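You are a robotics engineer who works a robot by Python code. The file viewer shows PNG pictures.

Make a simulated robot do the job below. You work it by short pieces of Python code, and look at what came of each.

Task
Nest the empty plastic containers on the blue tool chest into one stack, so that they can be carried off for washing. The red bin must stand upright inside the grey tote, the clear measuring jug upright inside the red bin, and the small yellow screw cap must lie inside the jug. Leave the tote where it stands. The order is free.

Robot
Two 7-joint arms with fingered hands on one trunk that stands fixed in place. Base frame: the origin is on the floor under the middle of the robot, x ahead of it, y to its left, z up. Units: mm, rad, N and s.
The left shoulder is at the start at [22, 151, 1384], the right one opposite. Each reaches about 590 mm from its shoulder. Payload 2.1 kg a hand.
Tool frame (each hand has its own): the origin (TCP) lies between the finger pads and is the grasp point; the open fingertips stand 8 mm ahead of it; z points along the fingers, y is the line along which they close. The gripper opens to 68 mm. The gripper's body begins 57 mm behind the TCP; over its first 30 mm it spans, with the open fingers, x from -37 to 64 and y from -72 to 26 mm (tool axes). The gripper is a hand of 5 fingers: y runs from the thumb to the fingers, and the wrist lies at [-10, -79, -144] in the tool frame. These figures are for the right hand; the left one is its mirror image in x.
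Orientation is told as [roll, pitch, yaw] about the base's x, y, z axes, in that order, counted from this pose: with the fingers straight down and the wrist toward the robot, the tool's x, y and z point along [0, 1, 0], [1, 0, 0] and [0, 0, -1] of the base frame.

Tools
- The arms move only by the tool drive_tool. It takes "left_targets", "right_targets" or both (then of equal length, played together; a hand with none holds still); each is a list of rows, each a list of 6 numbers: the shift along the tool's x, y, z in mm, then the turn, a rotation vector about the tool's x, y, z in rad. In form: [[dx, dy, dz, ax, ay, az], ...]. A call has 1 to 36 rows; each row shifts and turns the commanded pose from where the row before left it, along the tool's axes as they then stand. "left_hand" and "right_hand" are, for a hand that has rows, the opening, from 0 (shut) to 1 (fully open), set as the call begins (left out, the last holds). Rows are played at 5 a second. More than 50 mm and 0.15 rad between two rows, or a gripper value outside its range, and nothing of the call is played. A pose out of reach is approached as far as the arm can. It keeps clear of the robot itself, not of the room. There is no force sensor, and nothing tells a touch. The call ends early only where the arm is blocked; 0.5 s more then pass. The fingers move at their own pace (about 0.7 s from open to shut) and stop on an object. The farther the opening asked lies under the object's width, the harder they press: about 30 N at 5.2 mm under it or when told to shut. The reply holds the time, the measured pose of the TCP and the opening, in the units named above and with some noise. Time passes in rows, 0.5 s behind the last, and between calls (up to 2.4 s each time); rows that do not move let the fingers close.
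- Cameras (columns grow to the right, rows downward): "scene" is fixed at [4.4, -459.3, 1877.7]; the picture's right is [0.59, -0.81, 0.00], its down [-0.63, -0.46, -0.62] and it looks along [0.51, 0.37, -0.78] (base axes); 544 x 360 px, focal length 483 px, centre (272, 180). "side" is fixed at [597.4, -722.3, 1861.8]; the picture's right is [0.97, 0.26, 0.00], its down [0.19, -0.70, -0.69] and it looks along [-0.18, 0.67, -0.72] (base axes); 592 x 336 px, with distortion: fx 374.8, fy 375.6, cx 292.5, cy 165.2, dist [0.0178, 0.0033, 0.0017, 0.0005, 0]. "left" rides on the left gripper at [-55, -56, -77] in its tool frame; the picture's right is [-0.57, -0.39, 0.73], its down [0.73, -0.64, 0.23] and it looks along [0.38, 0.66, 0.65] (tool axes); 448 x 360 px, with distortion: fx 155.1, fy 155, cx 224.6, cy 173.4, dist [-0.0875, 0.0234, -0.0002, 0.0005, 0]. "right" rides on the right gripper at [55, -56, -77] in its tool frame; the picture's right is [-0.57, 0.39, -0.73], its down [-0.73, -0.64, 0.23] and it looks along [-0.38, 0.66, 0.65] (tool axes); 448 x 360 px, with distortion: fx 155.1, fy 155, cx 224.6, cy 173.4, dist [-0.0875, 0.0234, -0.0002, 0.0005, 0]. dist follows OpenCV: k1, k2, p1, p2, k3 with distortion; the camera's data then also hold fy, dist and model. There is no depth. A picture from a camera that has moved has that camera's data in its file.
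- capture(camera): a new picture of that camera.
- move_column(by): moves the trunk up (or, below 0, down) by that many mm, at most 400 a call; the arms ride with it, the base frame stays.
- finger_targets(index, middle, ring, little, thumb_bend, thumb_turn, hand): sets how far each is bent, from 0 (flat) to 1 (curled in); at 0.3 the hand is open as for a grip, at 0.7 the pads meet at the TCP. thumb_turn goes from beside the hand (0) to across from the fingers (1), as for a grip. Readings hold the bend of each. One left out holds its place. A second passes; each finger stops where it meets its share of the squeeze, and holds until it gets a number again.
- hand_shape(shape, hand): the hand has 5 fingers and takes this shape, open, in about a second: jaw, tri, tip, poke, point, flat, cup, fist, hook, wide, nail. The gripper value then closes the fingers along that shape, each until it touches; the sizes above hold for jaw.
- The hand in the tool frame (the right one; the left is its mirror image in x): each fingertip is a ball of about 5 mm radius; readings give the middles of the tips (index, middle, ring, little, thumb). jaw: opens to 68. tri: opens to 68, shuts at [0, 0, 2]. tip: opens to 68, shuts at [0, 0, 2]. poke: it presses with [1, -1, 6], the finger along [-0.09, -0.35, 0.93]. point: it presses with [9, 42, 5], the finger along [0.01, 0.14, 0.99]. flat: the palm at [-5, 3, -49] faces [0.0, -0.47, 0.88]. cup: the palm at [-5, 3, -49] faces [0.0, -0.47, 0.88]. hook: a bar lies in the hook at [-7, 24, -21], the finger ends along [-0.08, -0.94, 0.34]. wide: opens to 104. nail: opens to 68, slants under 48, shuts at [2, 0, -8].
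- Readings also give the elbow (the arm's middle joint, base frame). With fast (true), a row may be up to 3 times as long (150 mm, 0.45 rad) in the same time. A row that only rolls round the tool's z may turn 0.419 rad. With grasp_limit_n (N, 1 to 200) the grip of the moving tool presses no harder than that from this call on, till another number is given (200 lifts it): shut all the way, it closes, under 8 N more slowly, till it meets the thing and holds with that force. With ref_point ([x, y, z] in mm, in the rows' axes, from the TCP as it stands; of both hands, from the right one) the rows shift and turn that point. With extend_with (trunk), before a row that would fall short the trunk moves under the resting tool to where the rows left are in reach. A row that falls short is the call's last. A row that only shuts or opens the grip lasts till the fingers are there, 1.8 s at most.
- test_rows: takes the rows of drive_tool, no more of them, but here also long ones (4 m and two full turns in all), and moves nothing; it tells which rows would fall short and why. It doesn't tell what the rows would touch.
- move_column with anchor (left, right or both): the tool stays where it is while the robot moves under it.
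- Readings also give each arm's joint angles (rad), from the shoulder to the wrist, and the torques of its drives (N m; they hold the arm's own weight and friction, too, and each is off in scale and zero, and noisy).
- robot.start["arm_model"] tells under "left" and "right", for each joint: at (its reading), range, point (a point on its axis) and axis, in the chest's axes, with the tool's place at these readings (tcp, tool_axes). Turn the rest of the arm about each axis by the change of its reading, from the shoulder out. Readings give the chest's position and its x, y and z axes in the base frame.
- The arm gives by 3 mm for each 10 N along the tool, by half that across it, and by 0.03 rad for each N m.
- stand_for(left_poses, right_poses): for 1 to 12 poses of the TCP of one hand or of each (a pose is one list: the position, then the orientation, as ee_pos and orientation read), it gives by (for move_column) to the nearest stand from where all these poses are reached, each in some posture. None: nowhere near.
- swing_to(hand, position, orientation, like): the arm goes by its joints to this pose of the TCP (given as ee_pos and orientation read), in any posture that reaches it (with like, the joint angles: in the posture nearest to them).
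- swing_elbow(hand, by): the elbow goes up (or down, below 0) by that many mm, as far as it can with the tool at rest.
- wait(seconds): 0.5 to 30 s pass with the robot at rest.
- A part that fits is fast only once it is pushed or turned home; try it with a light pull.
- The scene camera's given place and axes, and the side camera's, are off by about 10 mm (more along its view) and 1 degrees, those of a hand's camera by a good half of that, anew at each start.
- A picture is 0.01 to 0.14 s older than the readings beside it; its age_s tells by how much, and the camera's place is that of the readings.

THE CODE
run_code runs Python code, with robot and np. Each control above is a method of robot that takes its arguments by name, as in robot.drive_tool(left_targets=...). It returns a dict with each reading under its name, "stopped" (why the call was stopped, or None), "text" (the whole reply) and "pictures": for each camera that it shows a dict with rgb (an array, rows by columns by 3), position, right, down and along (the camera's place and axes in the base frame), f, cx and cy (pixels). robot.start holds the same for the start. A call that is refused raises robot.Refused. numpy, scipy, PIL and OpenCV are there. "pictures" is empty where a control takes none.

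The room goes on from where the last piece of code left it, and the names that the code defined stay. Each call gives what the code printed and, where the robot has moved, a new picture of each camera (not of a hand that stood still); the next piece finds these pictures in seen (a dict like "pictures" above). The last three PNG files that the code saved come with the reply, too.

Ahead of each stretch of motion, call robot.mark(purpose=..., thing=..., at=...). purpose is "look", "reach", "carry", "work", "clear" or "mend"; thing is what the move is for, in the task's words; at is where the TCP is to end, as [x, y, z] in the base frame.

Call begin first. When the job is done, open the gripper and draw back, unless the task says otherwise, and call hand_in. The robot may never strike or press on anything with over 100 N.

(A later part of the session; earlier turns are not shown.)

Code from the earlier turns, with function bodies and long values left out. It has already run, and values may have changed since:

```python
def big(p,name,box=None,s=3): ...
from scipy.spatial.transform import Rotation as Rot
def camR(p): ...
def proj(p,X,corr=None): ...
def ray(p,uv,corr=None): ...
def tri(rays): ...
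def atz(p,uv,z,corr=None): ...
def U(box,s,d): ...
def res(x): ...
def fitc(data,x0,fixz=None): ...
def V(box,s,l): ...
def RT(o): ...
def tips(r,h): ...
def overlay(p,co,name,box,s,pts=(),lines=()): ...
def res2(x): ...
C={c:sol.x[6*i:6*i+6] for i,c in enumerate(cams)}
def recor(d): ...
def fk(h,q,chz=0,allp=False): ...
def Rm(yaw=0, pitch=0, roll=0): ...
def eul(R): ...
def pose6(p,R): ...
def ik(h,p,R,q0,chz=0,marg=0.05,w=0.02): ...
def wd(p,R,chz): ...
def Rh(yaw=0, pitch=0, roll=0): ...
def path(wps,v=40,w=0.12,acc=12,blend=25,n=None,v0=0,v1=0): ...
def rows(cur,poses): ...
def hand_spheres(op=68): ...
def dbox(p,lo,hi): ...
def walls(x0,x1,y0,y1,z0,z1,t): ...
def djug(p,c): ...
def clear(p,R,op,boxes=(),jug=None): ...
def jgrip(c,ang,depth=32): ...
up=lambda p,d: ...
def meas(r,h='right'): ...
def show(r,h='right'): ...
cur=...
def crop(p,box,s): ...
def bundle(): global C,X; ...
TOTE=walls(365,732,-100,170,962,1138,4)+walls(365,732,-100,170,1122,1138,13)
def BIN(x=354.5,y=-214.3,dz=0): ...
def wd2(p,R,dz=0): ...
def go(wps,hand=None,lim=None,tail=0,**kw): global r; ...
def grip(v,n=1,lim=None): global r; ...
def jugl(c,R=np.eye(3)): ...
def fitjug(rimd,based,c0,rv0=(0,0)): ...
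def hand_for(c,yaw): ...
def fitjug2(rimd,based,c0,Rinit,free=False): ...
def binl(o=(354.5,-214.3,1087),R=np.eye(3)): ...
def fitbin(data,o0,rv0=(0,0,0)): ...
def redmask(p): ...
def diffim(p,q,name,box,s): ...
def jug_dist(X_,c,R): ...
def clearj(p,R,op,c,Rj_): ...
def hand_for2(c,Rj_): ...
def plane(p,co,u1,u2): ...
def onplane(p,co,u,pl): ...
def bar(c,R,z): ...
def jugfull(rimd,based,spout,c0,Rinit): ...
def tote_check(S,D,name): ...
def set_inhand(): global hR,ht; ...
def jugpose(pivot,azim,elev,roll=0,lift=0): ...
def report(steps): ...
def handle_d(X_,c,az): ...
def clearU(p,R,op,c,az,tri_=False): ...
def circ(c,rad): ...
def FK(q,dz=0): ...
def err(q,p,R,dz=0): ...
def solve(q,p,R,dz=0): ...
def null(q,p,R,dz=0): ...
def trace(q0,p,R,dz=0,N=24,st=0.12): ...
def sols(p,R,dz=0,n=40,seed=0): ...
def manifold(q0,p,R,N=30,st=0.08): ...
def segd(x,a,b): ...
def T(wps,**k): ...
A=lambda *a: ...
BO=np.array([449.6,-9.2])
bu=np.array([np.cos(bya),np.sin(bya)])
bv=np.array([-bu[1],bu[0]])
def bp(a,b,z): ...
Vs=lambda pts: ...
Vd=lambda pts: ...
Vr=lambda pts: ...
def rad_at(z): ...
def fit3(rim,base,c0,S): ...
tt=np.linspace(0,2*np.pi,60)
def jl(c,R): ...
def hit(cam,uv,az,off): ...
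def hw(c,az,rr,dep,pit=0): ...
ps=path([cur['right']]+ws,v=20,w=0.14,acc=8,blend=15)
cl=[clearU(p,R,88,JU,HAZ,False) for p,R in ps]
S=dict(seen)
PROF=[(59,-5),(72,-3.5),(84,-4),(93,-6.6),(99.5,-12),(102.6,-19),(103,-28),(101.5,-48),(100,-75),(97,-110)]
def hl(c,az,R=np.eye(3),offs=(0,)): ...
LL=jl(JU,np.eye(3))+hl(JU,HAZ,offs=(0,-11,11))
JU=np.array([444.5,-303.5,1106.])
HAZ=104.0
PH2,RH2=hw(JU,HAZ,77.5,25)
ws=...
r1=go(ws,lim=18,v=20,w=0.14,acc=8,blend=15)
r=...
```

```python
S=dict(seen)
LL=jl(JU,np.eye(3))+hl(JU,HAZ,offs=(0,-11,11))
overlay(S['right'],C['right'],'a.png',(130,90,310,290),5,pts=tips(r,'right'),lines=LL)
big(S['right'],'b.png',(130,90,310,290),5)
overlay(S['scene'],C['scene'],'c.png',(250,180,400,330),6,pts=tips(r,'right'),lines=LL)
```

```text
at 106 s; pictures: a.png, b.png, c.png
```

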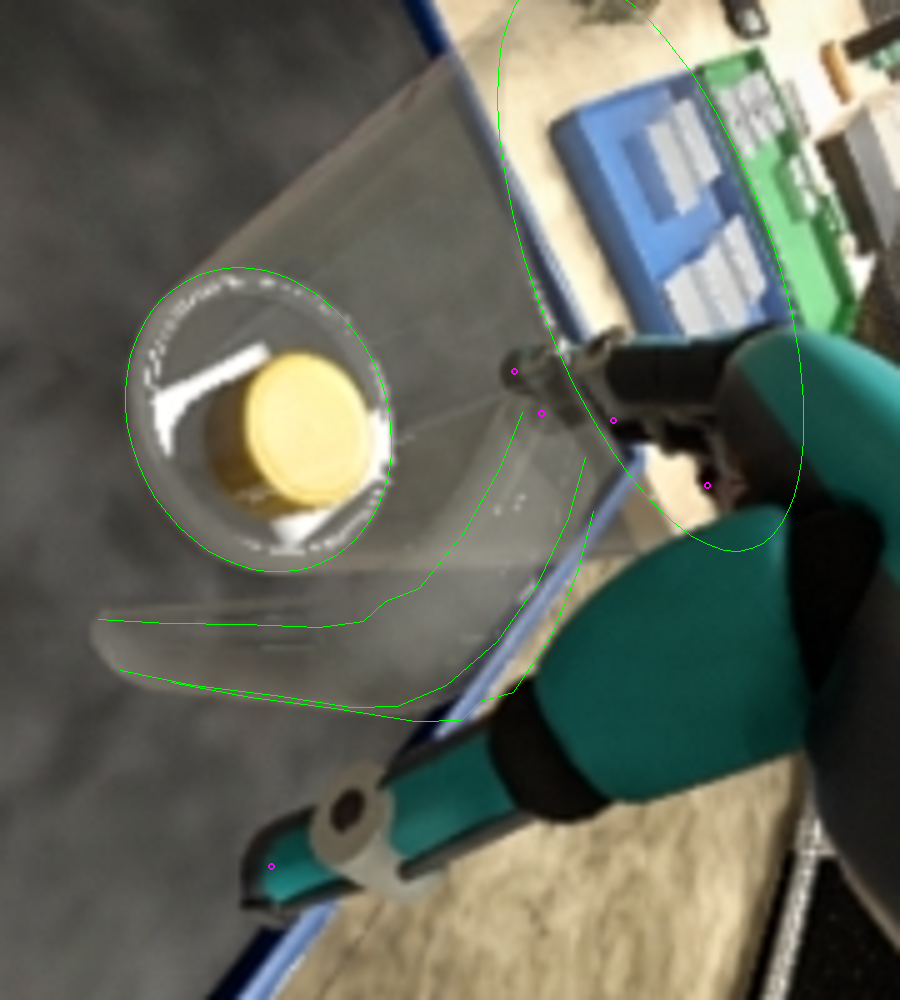

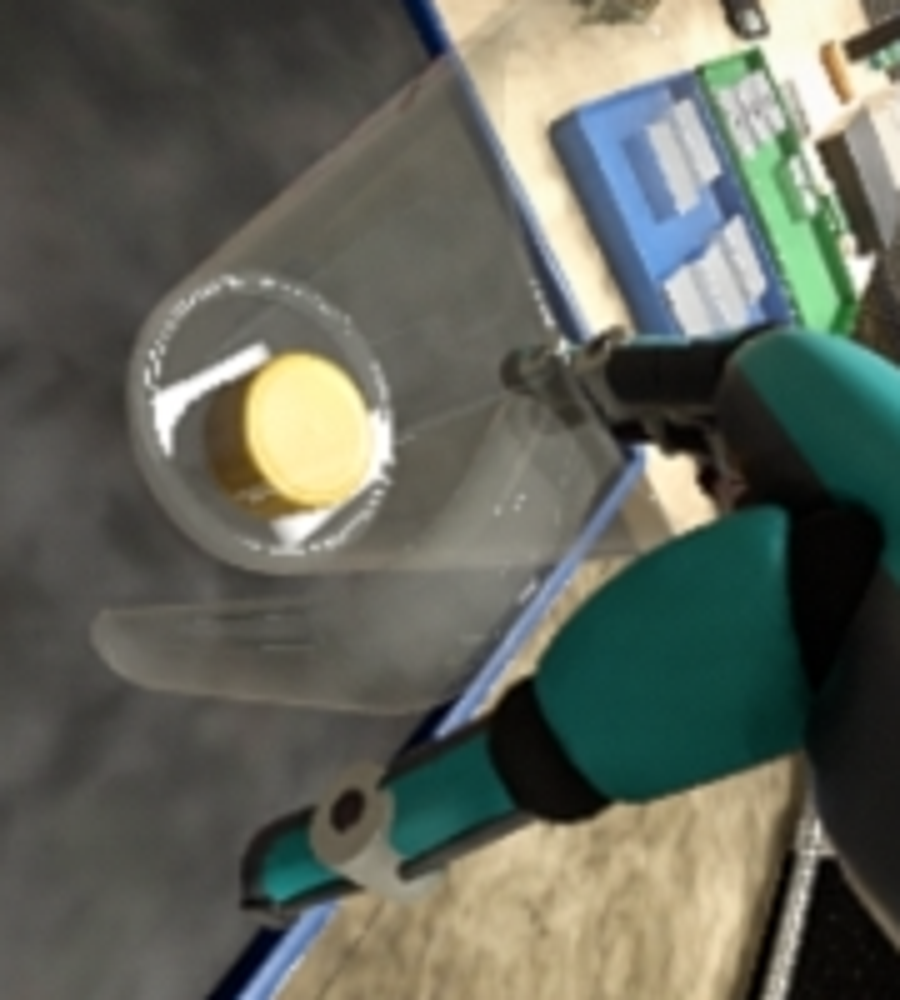

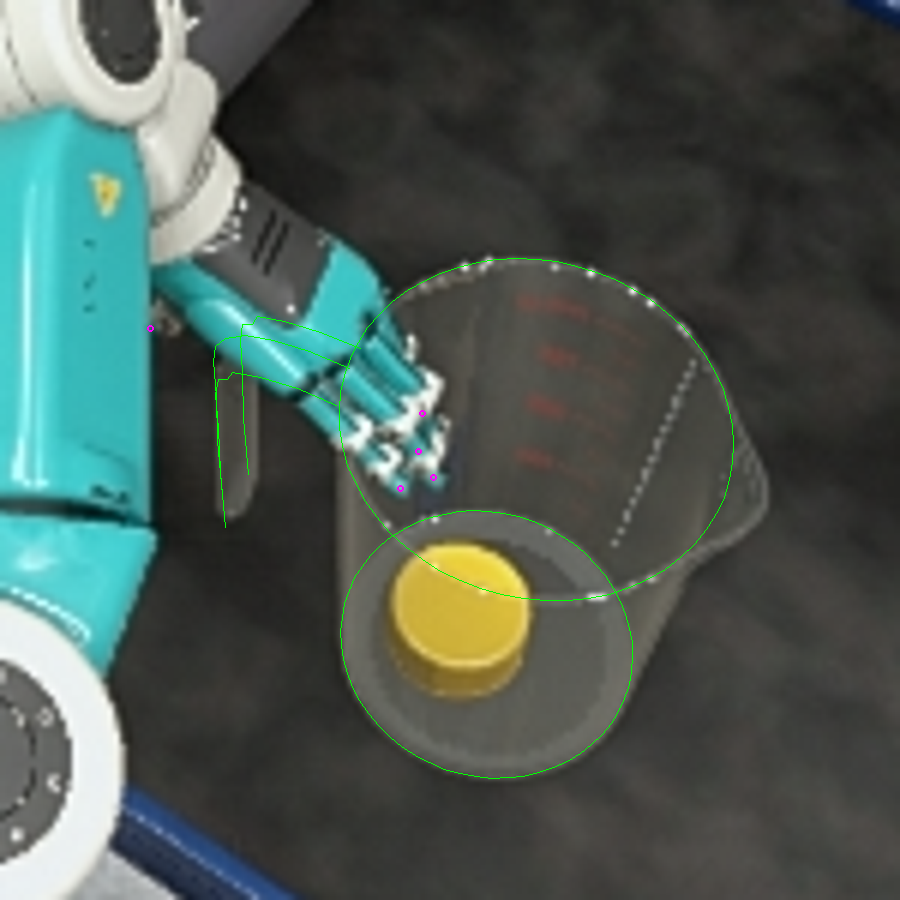

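```python
r=robot.finger_targets(index=0.56,middle=0.56,thumb_bend=0.56,hand='right'); show(r)
r=robot.wait(seconds=0.6); show(r)
S=dict(seen)
```

```text
t 106.9 stopped None pos [426.6, -227.6, 1079.6] ori [ -0.11  -0.17 -75.97] open 39.4
 cmd [ 426.43 -228.13 1081.  ] [  0.   0. -76.] q [1.276, 0.557, -0.991, 1.314, 0.503, -2.025, 1.688] elbow [217.9, -249.2, 1176.4] chest [14.5, 0.6, 1229.1]
 tips [[4.3, 22.7, 4.6], [-8.2, 21.7, 2.8], [-18.6, 53.7, -5.5], [-34.4, 47.1, -20.3], [-4.0, -30.6, 1.8]] bend [0.46, 0.49, 0.15, 0.07, 0.36, 1.0] tau [6.08, 0.64, 1.81, 0.93, -0.15, -0.03, 0.01]
t 107.5 stopped None pos [426.5, -227.6, 1079.6] ori [ -0.11  -0.17 -75.97] open 39.3
 cmd [ 426.43 -228.13 1081.  ] [  0.   0. -76.] q [1.276, 0.555, -0.993, 1.314, 0.503, -2.025, 1.688] elbow [219.9, -246.4, 1177.2] chest [14.4, 0.6, 1229.1]
 tips [[3.9, 21.8, 5.1], [-6.5, 21.5, 4.7], [-18.6, 53.7, -5.5], [-34.4, 47.1, -20.3], [-5.9, -31.7, 2.4]] bend [0.47, 0.49, 0.15, 0.07, 0.35, 1.0] tau [6.31, 0.15, 1.77, 0.85, -0.16, 0.03, 0.0]
at 108 s; pictures: scene, right, side
```

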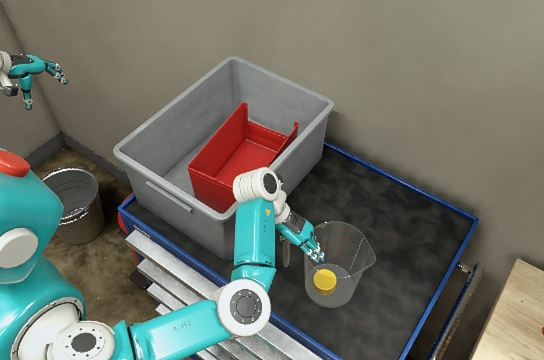

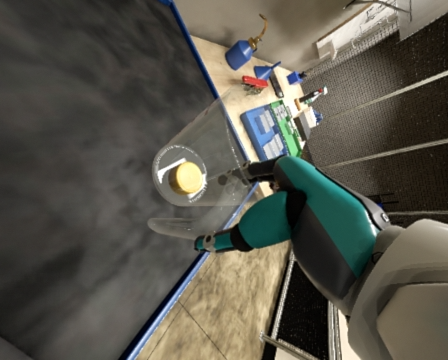

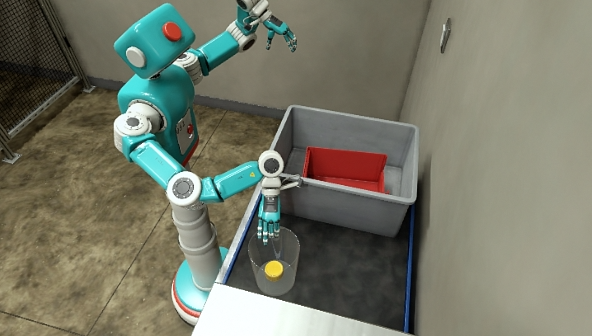

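```python
LL=jl(JU,np.eye(3))+hl(JU,HAZ,offs=(0,-11,11))
overlay(S['right'],C['right'],'a.png',(130,90,310,290),5,pts=tips(r,'right'),lines=LL)
big(S['right'],'b.png',(135,180,275,280),8)
overlay(S['scene'],C['scene'],'c.png',(250,180,400,330),6,pts=tips(r,'right'),lines=LL)
```

```text
at 108 s; pictures: a.png, b.png, c.png
```

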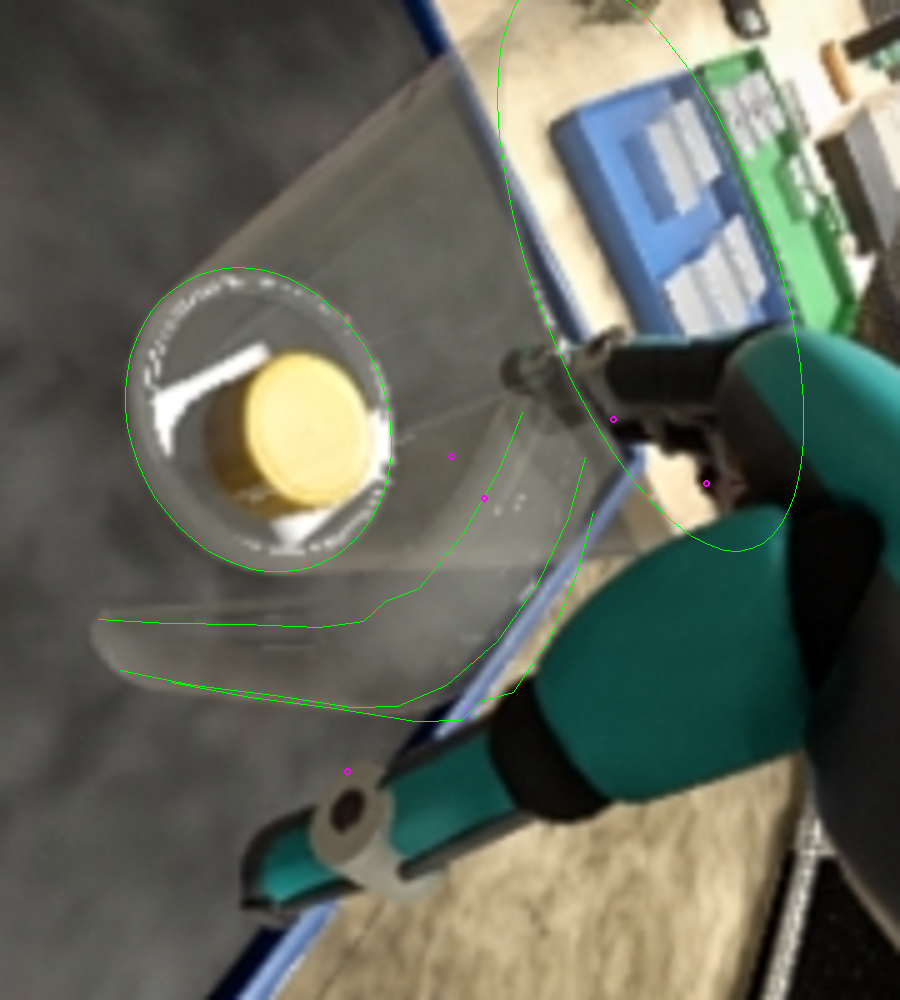

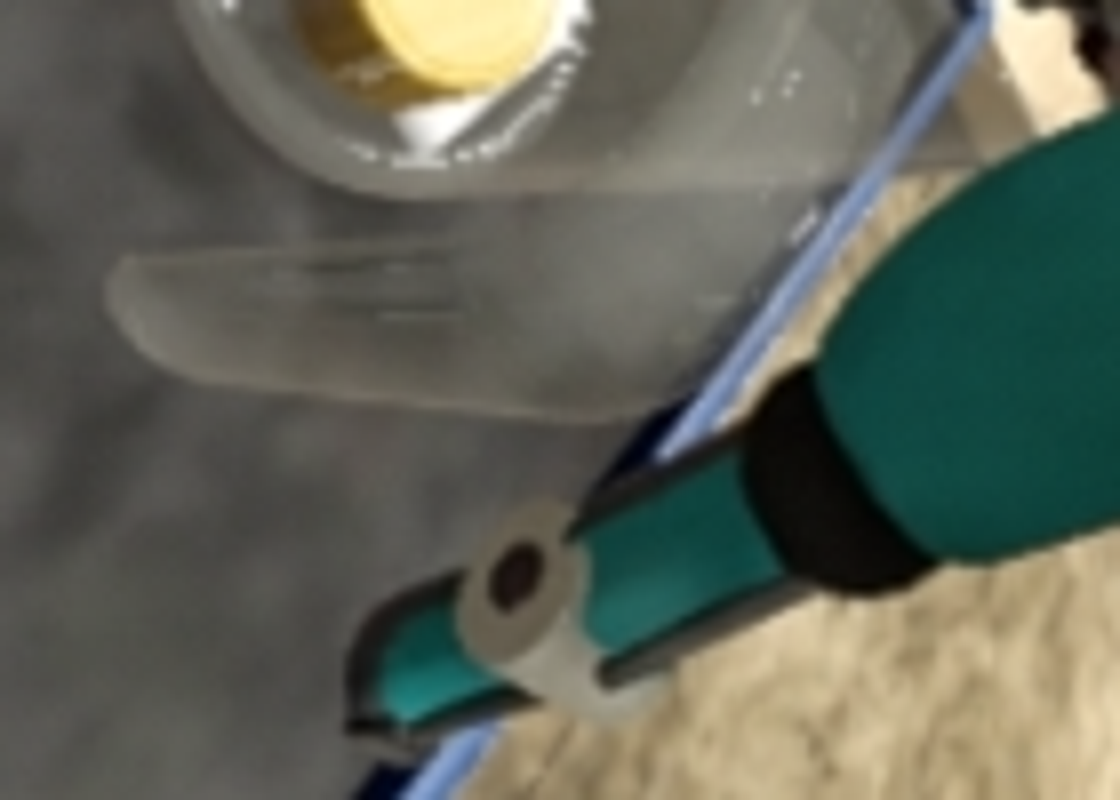

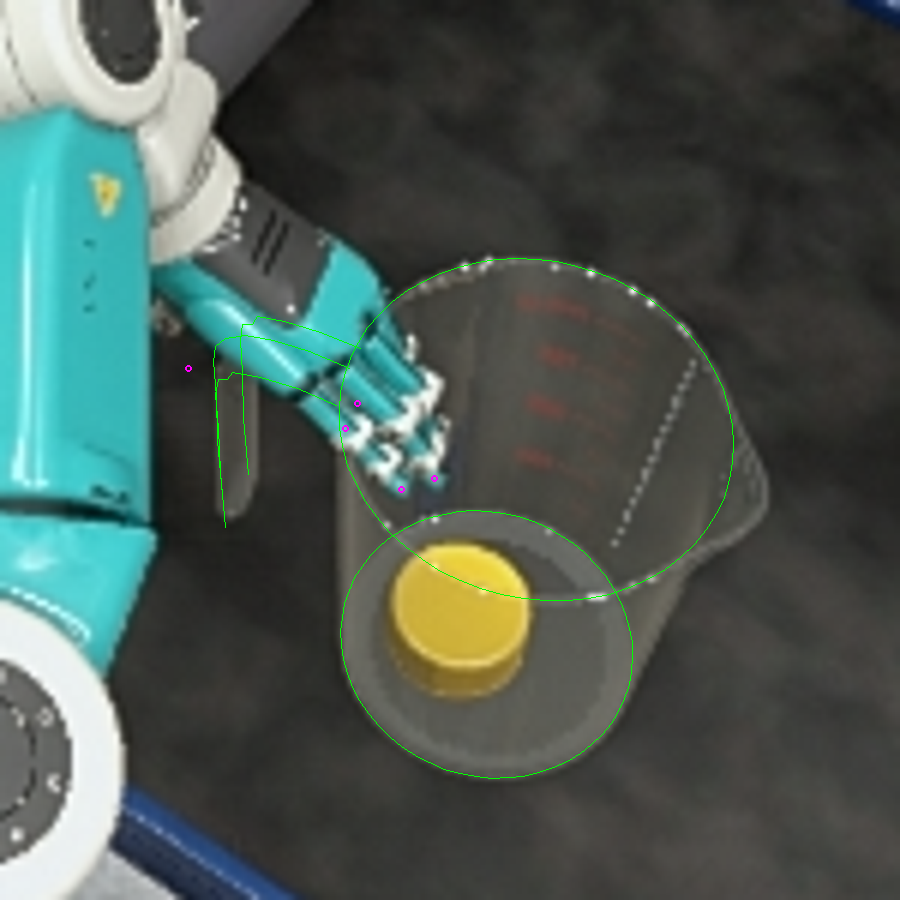

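```python
S=dict(seen)
overlay(S['right'],C['right'],'a.png',(130,90,310,290),5,pts=tips(r,'right'),lines=LL)
big(S['right'],'b.png',(135,180,275,280),8)
overlay(S['scene'],C['scene'],'c.png',(250,180,400,330),6,pts=tips(r,'right'),lines=LL)
```

```text
at 108 s; pictures: a.png, b.png, c.png
```

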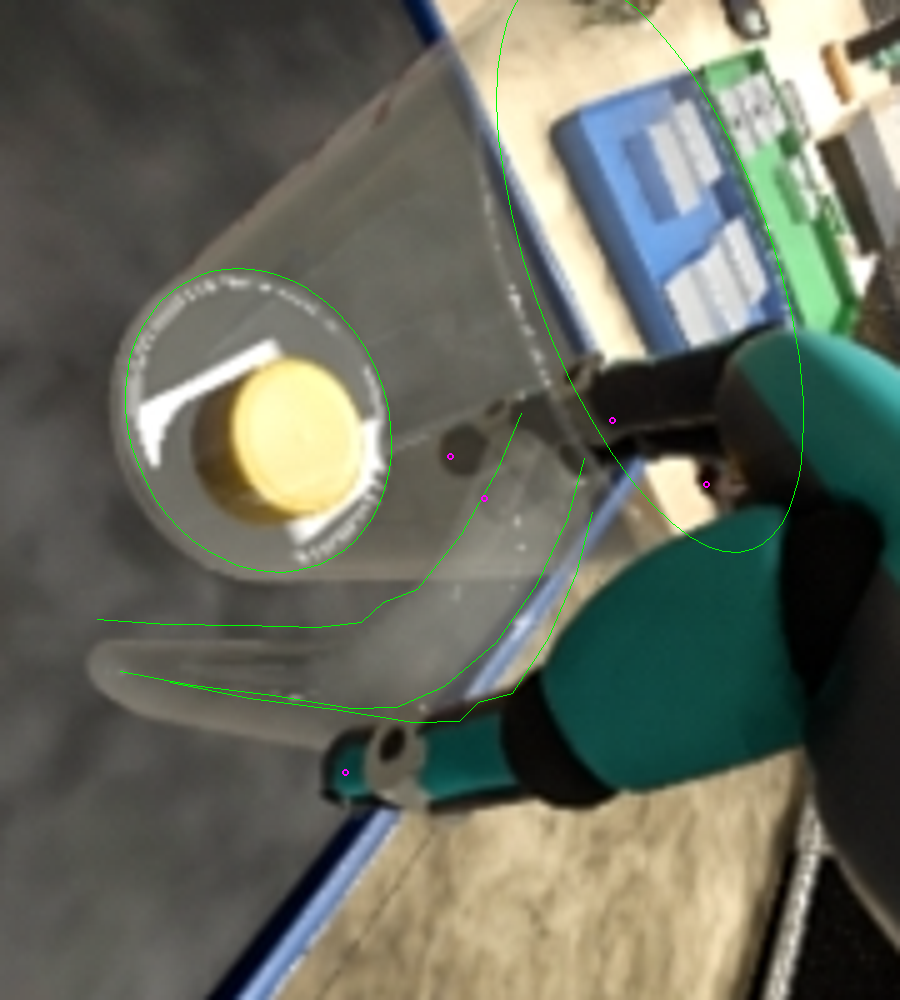

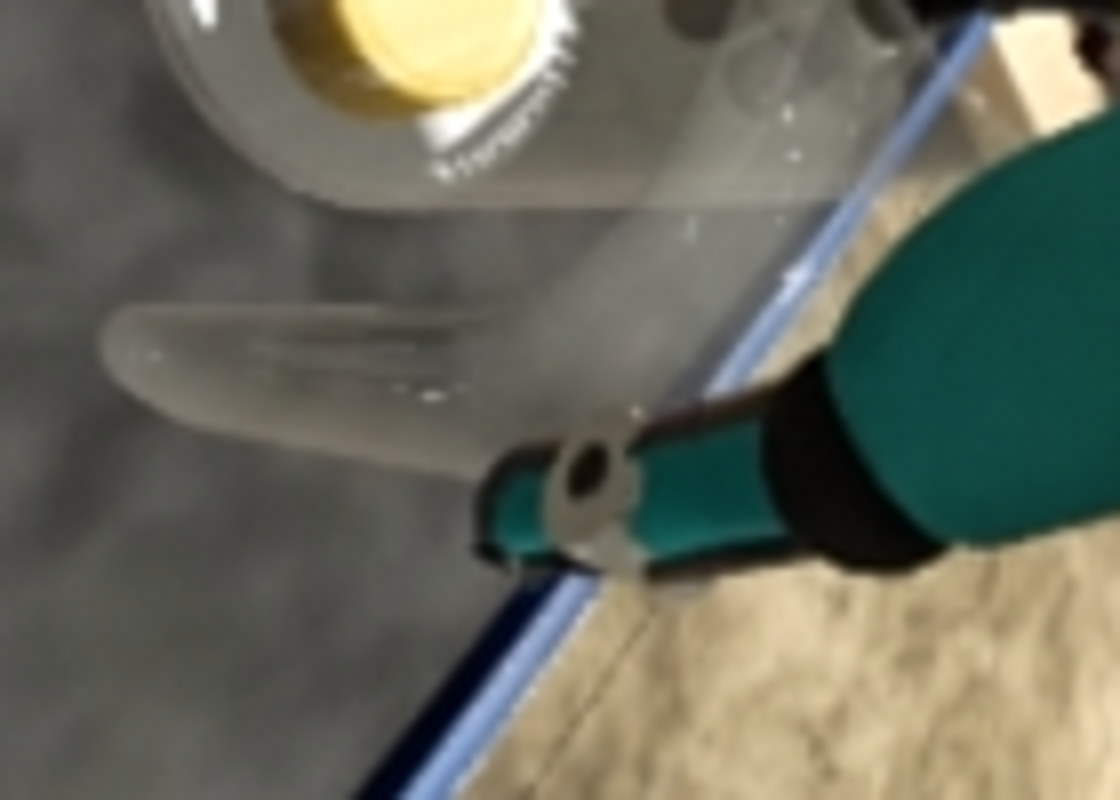

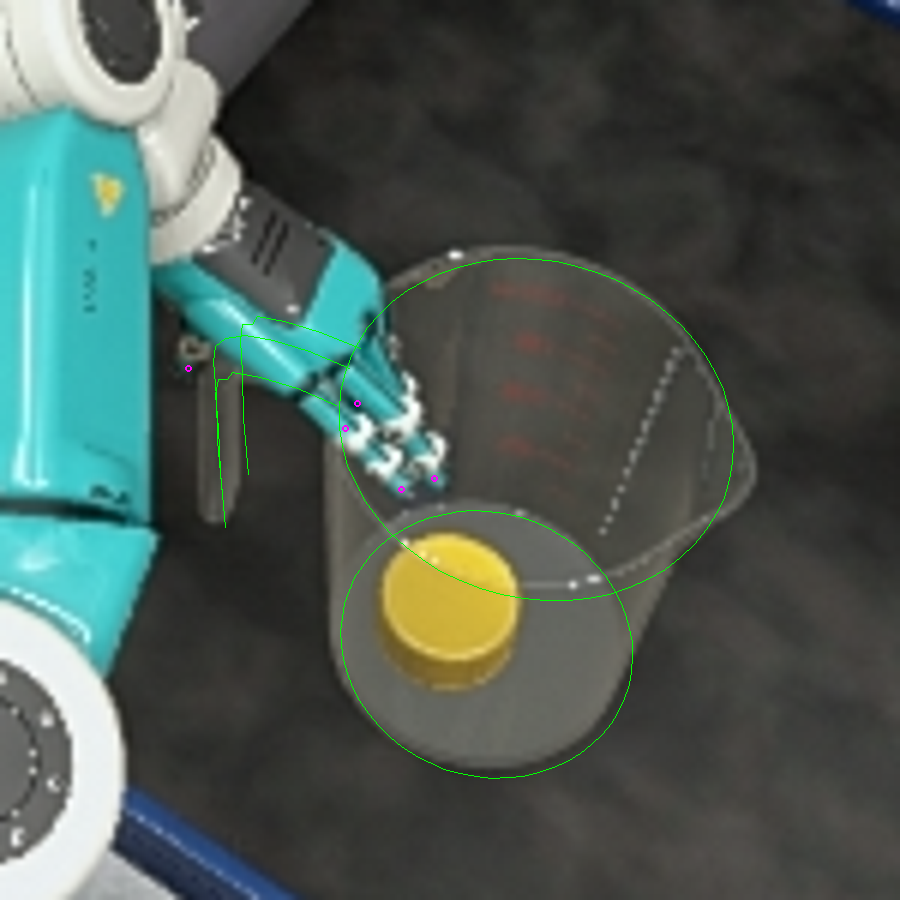

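```python
robot.mark(purpose='carry',thing='clear measuring jug',at=[493,-14,1090])
S0=dict(S)
r1=go([(PH2+[0,0,22],Rh(-73,0,0))],v=10,acc=5)
if r1:
    r=r1; show(r)
    Sa={k:robot.capture(camera=k)['pictures'][k] for k in ('right',)}
    r=robot.wait(seconds=1.0); show(r)
    Sb={k:robot.capture(camera=k)['pictures'][k] for k in ('right',)}
    from PIL import Image
    im=np.concatenate([x['right']['rgb'][90:290,130:310] for x in (S0,Sa,Sb)],1)
    Image.fromarray(im).resize((im.shape[1]*3,im.shape[0]*3),Image.LANCZOS).save('a.png')
```

```text
5 rows
t 109.0 stopped None pos [428.4, -227.7, 1101.4] ori [ -0.11   0.   -72.99] open 38.9
 cmd [ 426.43 -228.13 1103.  ] [  0.   0. -73.] q [1.361, 0.585, -1.04, 1.339, 0.578, -2.033, 1.651] elbow [218.3, -251.7, 1194.6] chest [14.9, -0.8, 1228.4]
 tips [[3.9, 21.8, 5.1], [-7.2, 21.2, 4.3], [-18.6, 53.7, -5.5], [-34.4, 47.1, -20.3], [-6.6, -31.0, 2.4]] bend [0.48, 0.5, 0.15, 0.07, 0.35, 1.0] tau [6.64, 0.02, 2.01, 0.69, -0.41, -0.03, 0.04]
t 109.0 stopped None pos [428.4, -227.7, 1101.4] ori [ -0.11   0.   -72.99] open 38.9
 cmd [ 426.43 -228.13 1103.  ] [  0.   0. -73.] q [1.361, 0.585, -1.04, 1.339, 0.578, -2.033, 1.651] elbow [218.3, -251.7, 1194.6] chest [14.9, -0.8, 1228.4]
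 tips [[3.9, 21.8, 5.1], [-7.2, 21.2, 4.3], [-18.6, 53.7, -5.5], [-34.4, 47.1, -20.3], [-6.6, -31.0, 2.4]] bend [0.48, 0.5, 0.15, 0.07, 0.35, 1.0] tau [6.64, 0.02, 2.01, 0.69, -0.41, -0.03, 0.04]
t 110.0 stopped None pos [428.4, -227.6, 1101.2] ori [ -0.11   0.   -72.99] open 38.9
 cmd [ 426.43 -228.13 1103.  ] [  0.   0. -73.] q [1.361, 0.585, -1.04, 1.339, 0.578, -2.033, 1.653] elbow [218.3, -251.7, 1194.6] chest [14.9, -0.8, 1228.4]
 tips [[3.9, 21.8, 5.1], [-7.2, 21.2, 4.3], [-18.6, 53.7, -5.5], [-34.4, 47.1, -20.3], [-6.6, -31.0, 2.4]] bend [0.48, 0.5, 0.15, 0.07, 0.35, 1.0] tau [6.96, 0.51, 2.01, 0.84, -0.39, -0.03, 0.01]
at 110 s; pictures: scene, right, side, a.png
```

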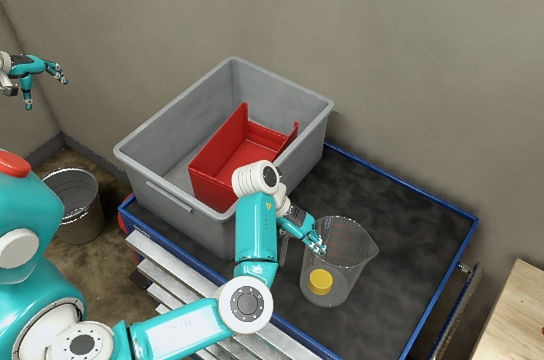

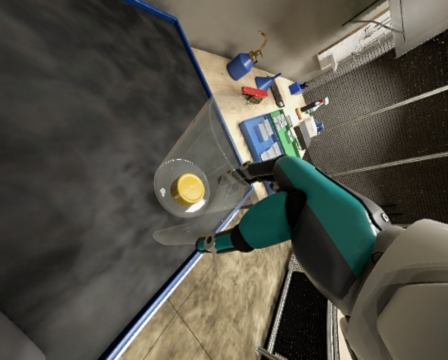

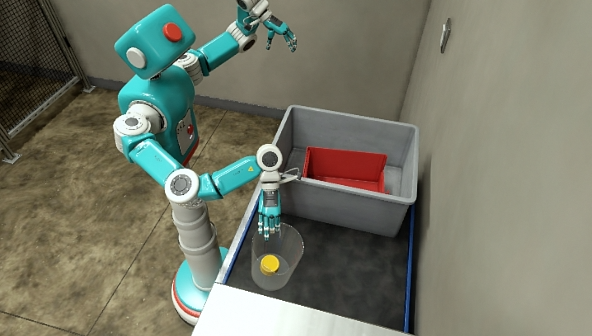

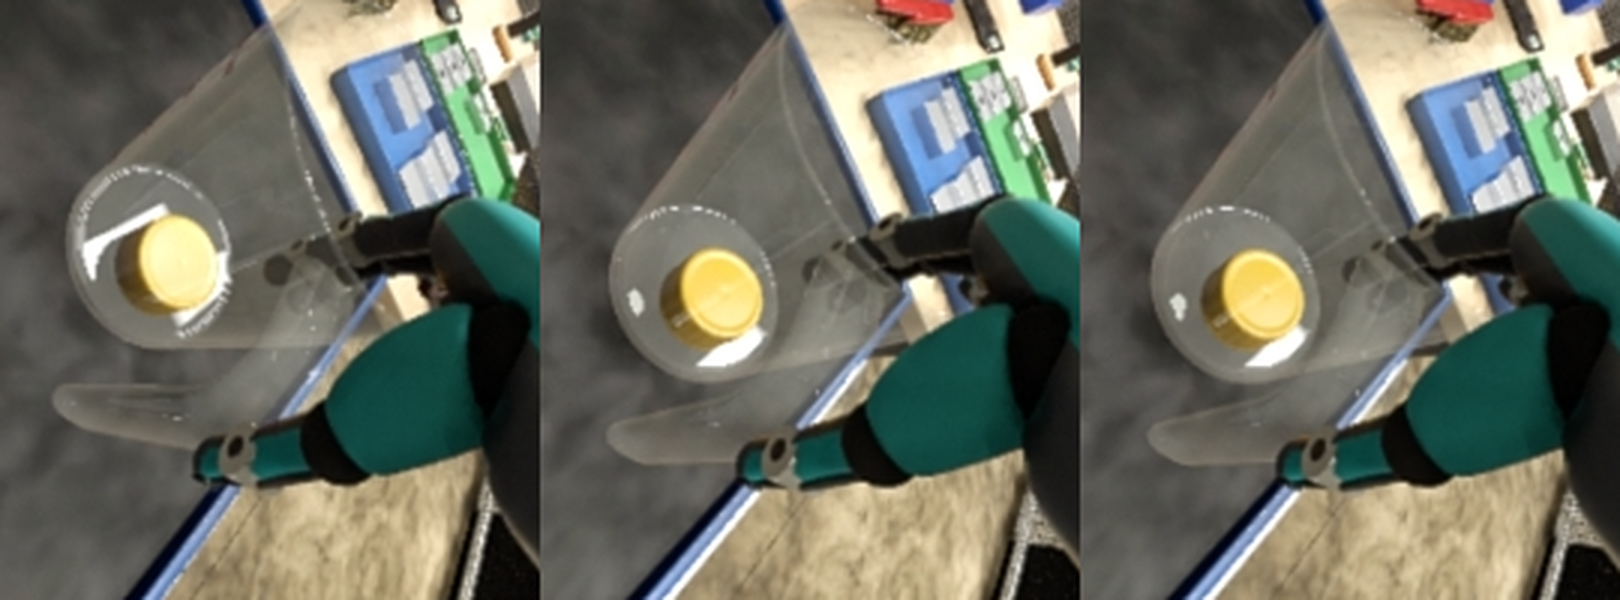

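```python
S=dict(seen)
big(S['right'],'a.png',(130,80,310,280),5)
big(S['scene'],'b.png',(260,195,400,325),7)
big(S['side'],'c.png',(225,195,325,305),8)
```

```text
at 110 s; pictures: a.png, b.png, c.png
```

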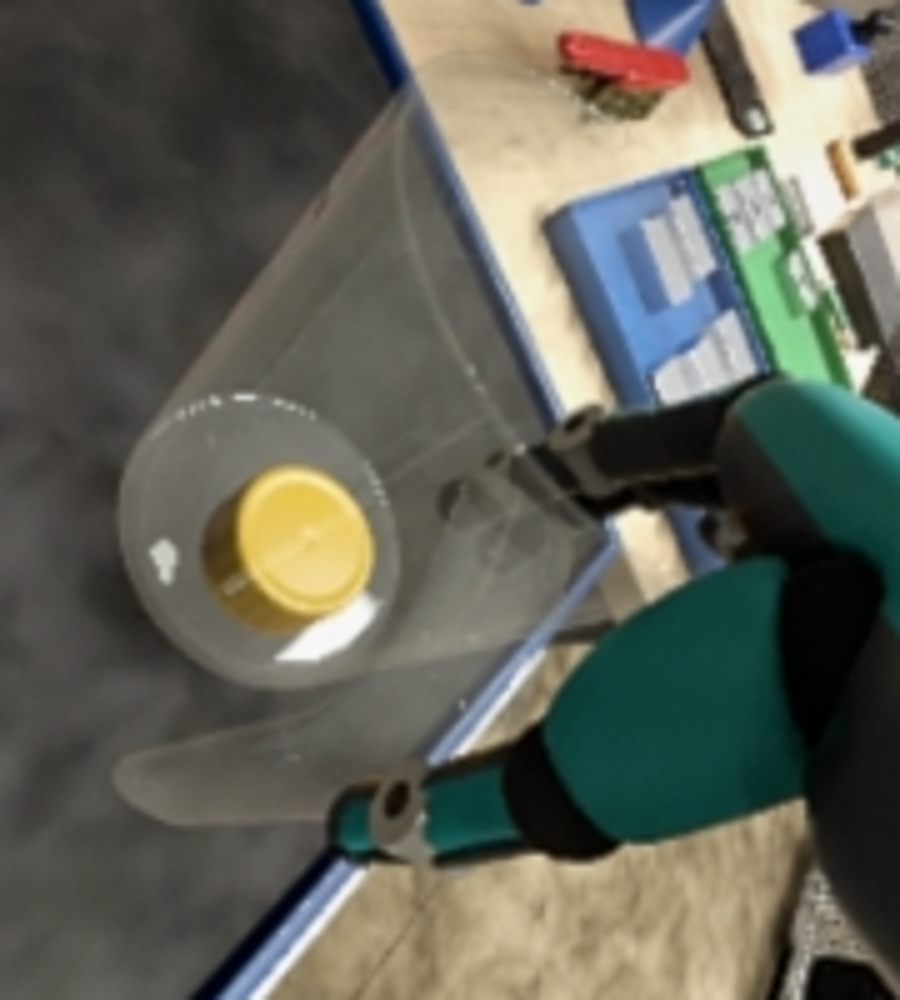

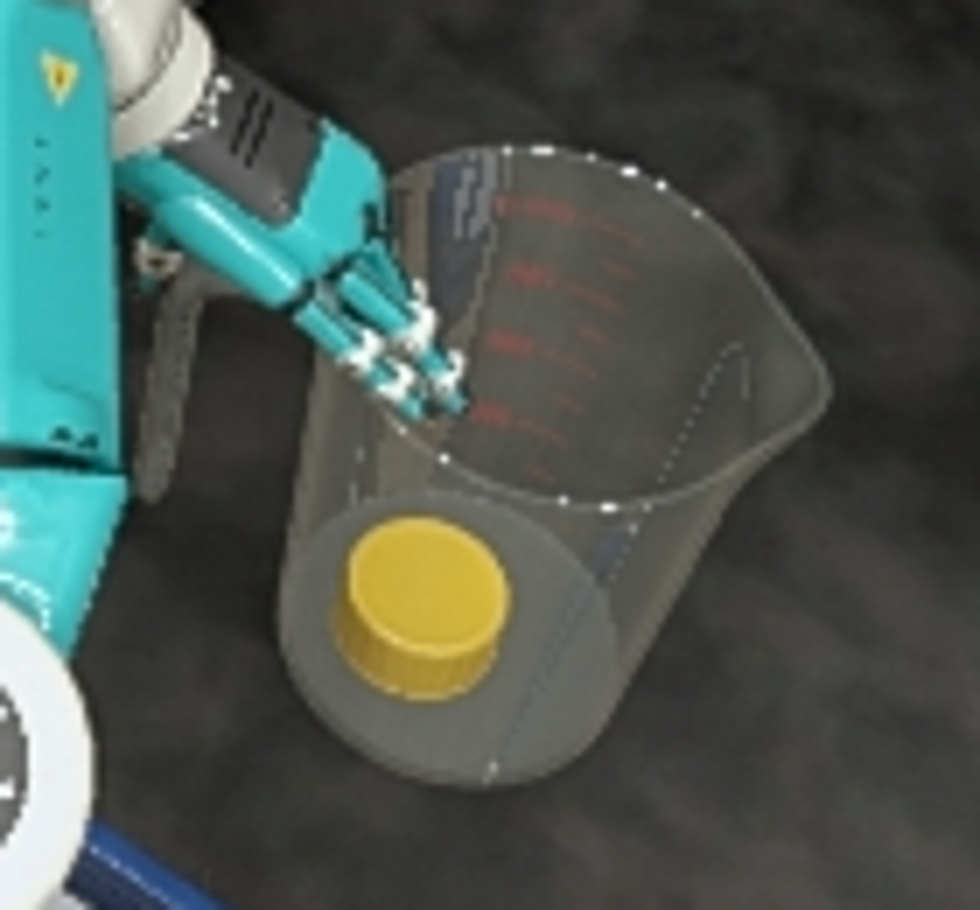

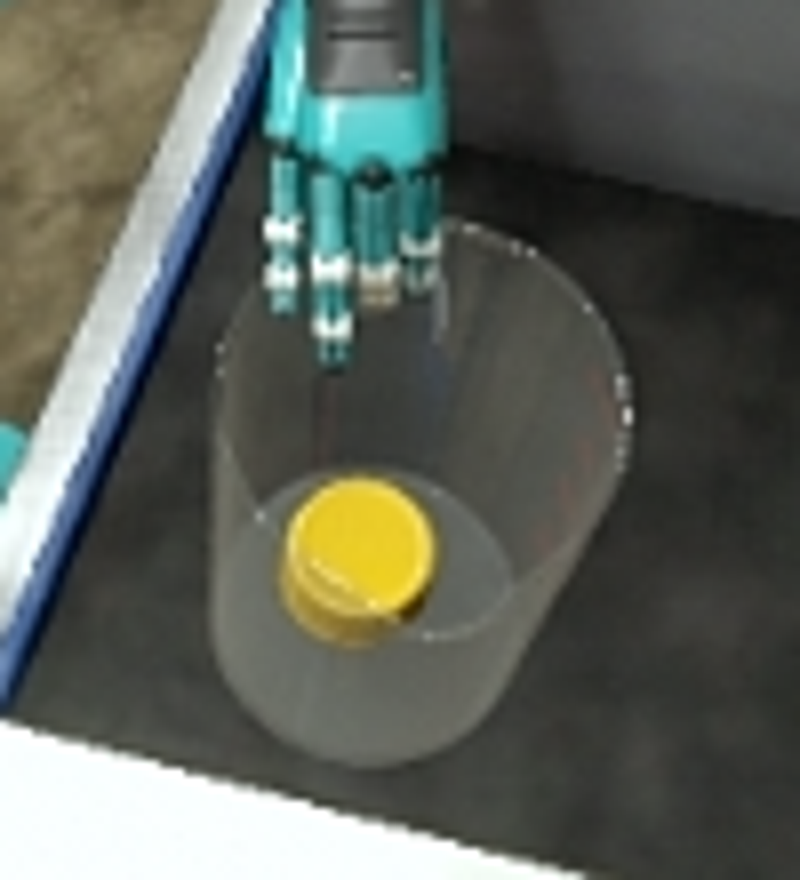

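```python
Vr=lambda pts:V((130,80,310,280),5,pts); Vs=lambda pts:V((260,195,400,325),7,pts); Vd=lambda pts:V((225,195,325,305),8,pts)
rim=[('scene',Vs([(395,180),(450,155),(507,149),(545,150),(592,157),(630,171),(662,184),(697,213),(403,430),(444,458),(500,487),(563,500),(608,507),(660,502)])),
     ('side',Vd([(220,348),(218,375),(225,440),(259,516),(470,229),(520,249),(586,308),(620,380),(628,414),(620,468),(450,220)])),
     ('right',Vr([(403,120),(398,170),(412,250),(440,315),(472,370),(520,447),(560,495),(600,520),(440,62),(500,58)]))]
base=[('scene',Vs([(280,620),(295,680),(340,740),(410,778),(490,788),(560,768),(605,715),(617,655),(595,585),(540,525),(470,495),(380,495),(310,535)])),
      ('side',Vd([(212,630),(230,690),(290,748),(360,767),(430,752),(485,700),(515,610),(495,540),(440,492),(300,478),(240,520)])),
      ('right',Vr([(120,510),(135,455),(185,410),(245,396),(305,410),(355,450),(385,500),(397,570),(375,645),(300,688),(230,675),(165,625),(130,570)]))]
c_,R_,e=fit3(rim,base,[450,-300,1120],S)
p,R=meas(r)
print(np.round(c_,1),np.round(R_[:,2],3),'tilt',np.degrees(np.arccos(R_[2,2])),e)
print('base z range',jl(c_,R_)[1][:,2].min(),jl(c_,R_)[1][:,2].max())
print('in tool: centre',np.round(R.T@(c_-p),1),'axis',np.round(R.T@R_[:,2],3))
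o,d=ray(S['scene'],Vs([(830,392)])[0],C['scene']); t=((c_-o)@R_[:,2])/(d@R_[:,2]); sp=R_.T@(o+t*d-c_); az=np.degrees(np.arctan2(sp[1],sp[0]))+180; print('handle az',az,np.hypot(*sp[:2]))
LL=jl(c_,R_)+hl(c_,az,R_,offs=(0,-11,11))
overlay(S['right'],C['right'],'a.png',(130,80,310,280),5,pts=tips(r,'right'),lines=LL)
overlay(S['scene'],C['scene'],'b.png',(260,195,400,325),7,pts=tips(r,'right'),lines=LL)
overlay(S['side'],C['side'],'c.png',(225,195,325,305),8,lines=LL)
for tp in tips(r,'right'):
    x=R_.T@(tp-c_); a=np.radians(az); print('tip r,lat,z',np.round([x[0]*np.cos(a)+x[1]*np.sin(a),-x[0]*np.sin(a)+x[1]*np.cos(a),x[2]],1))
```

```text
[ 454.8 -296.6 1119.6] [ 0.17 -0.02  0.98] tilt 9.986627285083646 0.3941519680383265
base z range 969.1930657030896 986.3510243497369
in tool: centre [  5.   73.7 -18.4] axis [ 0.16  0.07 -0.98]
handle az 111.53145812143747 71.03899827102936
tip r,lat,z [ 49.8  -6.8 -26.8]
tip r,lat,z [ 51.3   4.2 -27.8]
tip r,lat,z [ 20.6  19.6 -17.8]
tip r,lat,z [29.5 36.9 -6.1]
tip r,lat,z [103.3  -0.5 -29.4]
at 110 s; pictures: a.png, b.png, c.png
```

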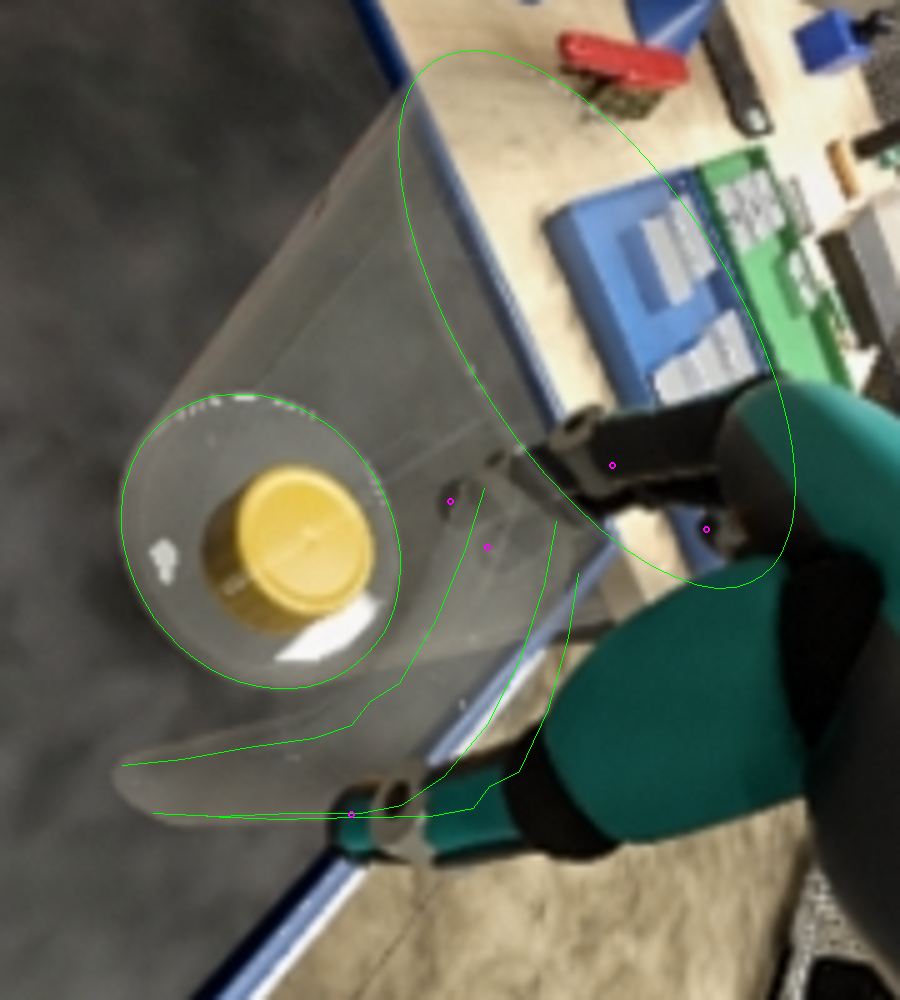

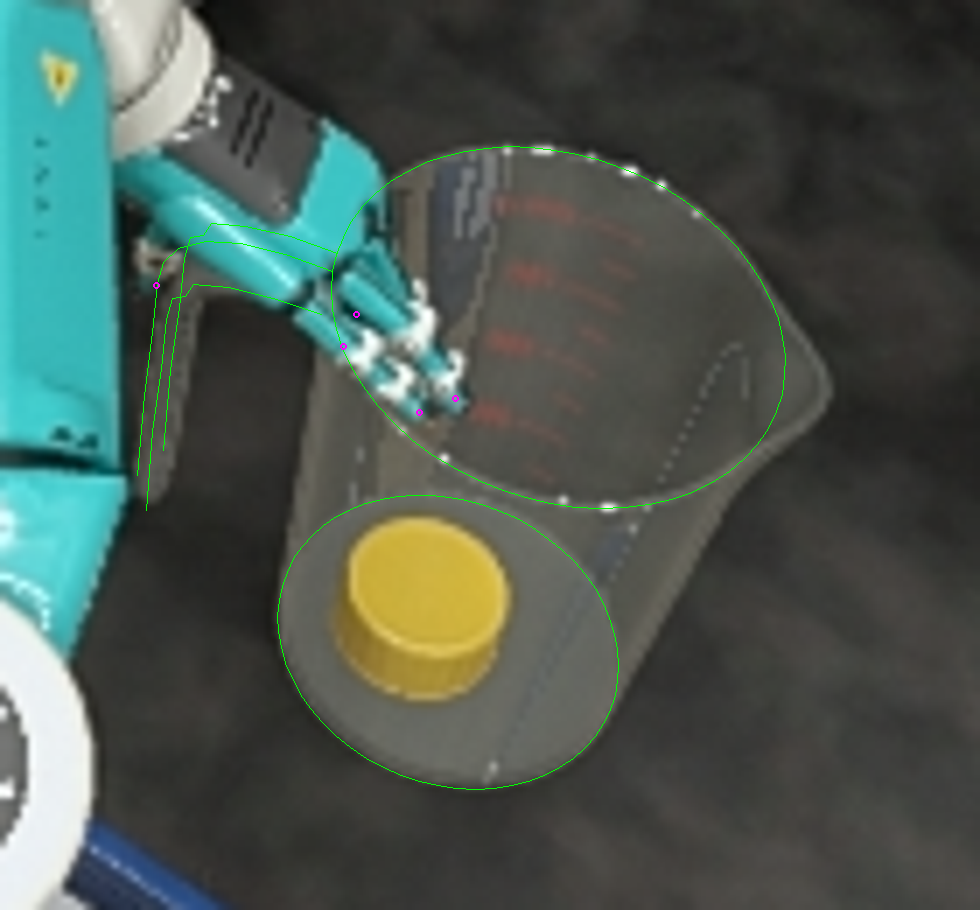

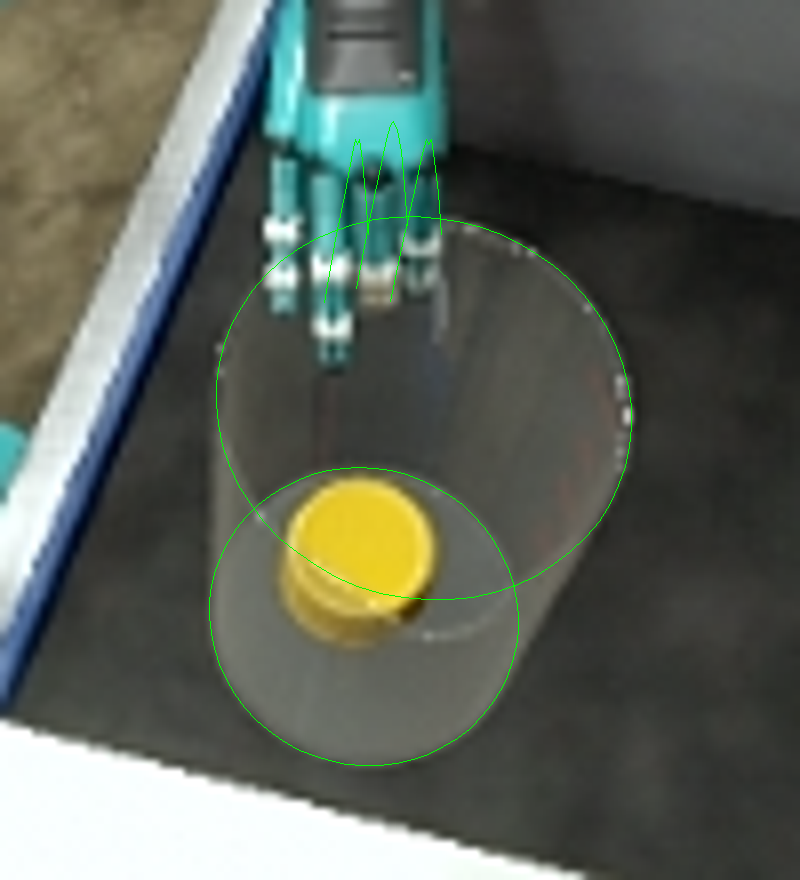

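```python
def capc(p):
    a=p['rgb'].astype(float); m=(a[...,0]>150)&(a[...,1]>120)&(a[...,2]<0.62*a[...,1]); m[:150]=0; m[230:]=0; m[:,:150]=0; m[:,225:]=0
    v,u=np.nonzero(m); return np.round([u.mean(),v.mean()],2),m.sum()
print(capc(Sa['right']),capc(Sb['right']),capc(S['right']))
Rz=lambda d:Rot.from_euler('z',d,degrees=True).as_matrix()
def sethand(c,Rj_):
    global HT,HR
    p,R=meas(r); HT=R.T@(c-p); HR=R.T@Rj_
sethand(c_,R_@Rz(az))     # jug frame: x toward the handle
def HF(c,haz,Rt=np.eye(3)):
    R=Rt@Rz(haz)@HR.T; return (np.array(c,float)-R@HT,R)
def jugpts(p,R):
    c=p+R@HT; Rj_=R@HR
    P=[c+Rj_@np.array([rad_at(z)*np.cos(t),rad_at(z)*np.sin(t),z]) for z in (0,-24,-48,-72,-96,-120,-144) for t in tt[::3]]
    P+=[c+Rj_@np.array([rr,o,z]) for rr,z in PROF for o in (-11,11)]+[c+Rj_@np.array([-72,0,0])]
    return np.array(P)
def binclear(P):
    a=(P[:,:2]-BO)@bu; b=(P[:,:2]-BO)@bv; z=P[:,2]
    def box(lo,hi):
        X=np.c_[a,b,z]; d=np.maximum(np.maximum(np.array(lo)-X,X-np.array(hi)),0); return np.linalg.norm(d,axis=1).min()
    return dict(L=round(box((0,69,968),(230,72,1090))),R=round(box((0,-72,968),(230,-69,1090))),N=round(box((-2,-72,968),(8,72,1090))))
def toteclear(P): return round(min(np.min(dbox(P,b)) for b in TOTE))
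JT=bp(120,0,1115)
wj=[HF((458,-290,1190),122),HF((478,-235,1305),150),HF((515,-110,1313),172),HF((545,-15,1305),187),HF(bp(113,0,1252),191)]
ps=path([cur['right']]+wj,v=36,w=0.11,acc=7,blend=30)
for p,R in ps:
    P=jugpts(p,R); print(np.round(p),np.round(np.degrees(eul(R))),round(wd2(p,R)),'jug-tote',toteclear(P),binclear(P),'hand-tote',min(clear(p,R,60,TOTE).values()))
print(robot.test_rows(right_targets=rows(cur['right'],ps+path([wj[-1],HF(JT,191)],v=30)))['text'], wd2(*HF(JT,191)))
```

```text
(array([188.45, 186.99]), np.int64(458)) (array([189.08, 187.64]), np.int64(482)) (array([189.31, 187.51]), np.int64(472))
Traceback (most recent call last):
  File "code106", line 27, in <module>
    P=jugpts(p,R); print(np.round(p),np.round(np.degrees(eul(R))),round(wd2(p,R)),'jug-tote',toteclear(P),binclear(P),'hand-tote',min(clear(p,R,60,TOTE).values()))
                                                                                             ~~~~~~~~~^^^
  File "code106", line 22, in toteclear
    def toteclear(P): return round(min(np.min(dbox(P,b)) for b in TOTE))
                                   ~~~^^^^^^^^^^^^^^^^^^^^^^^^^^^^^^^^^
  File "code106", line 22, in <genexpr>
    def toteclear(P): return round(min(np.min(dbox(P,b)) for b in TOTE))
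                                              ~~~~^^^^^
TypeError: dbox() missing 1 required positional argument: 'hi'
at 110 s; pictures: none, as the robot has not moved
```

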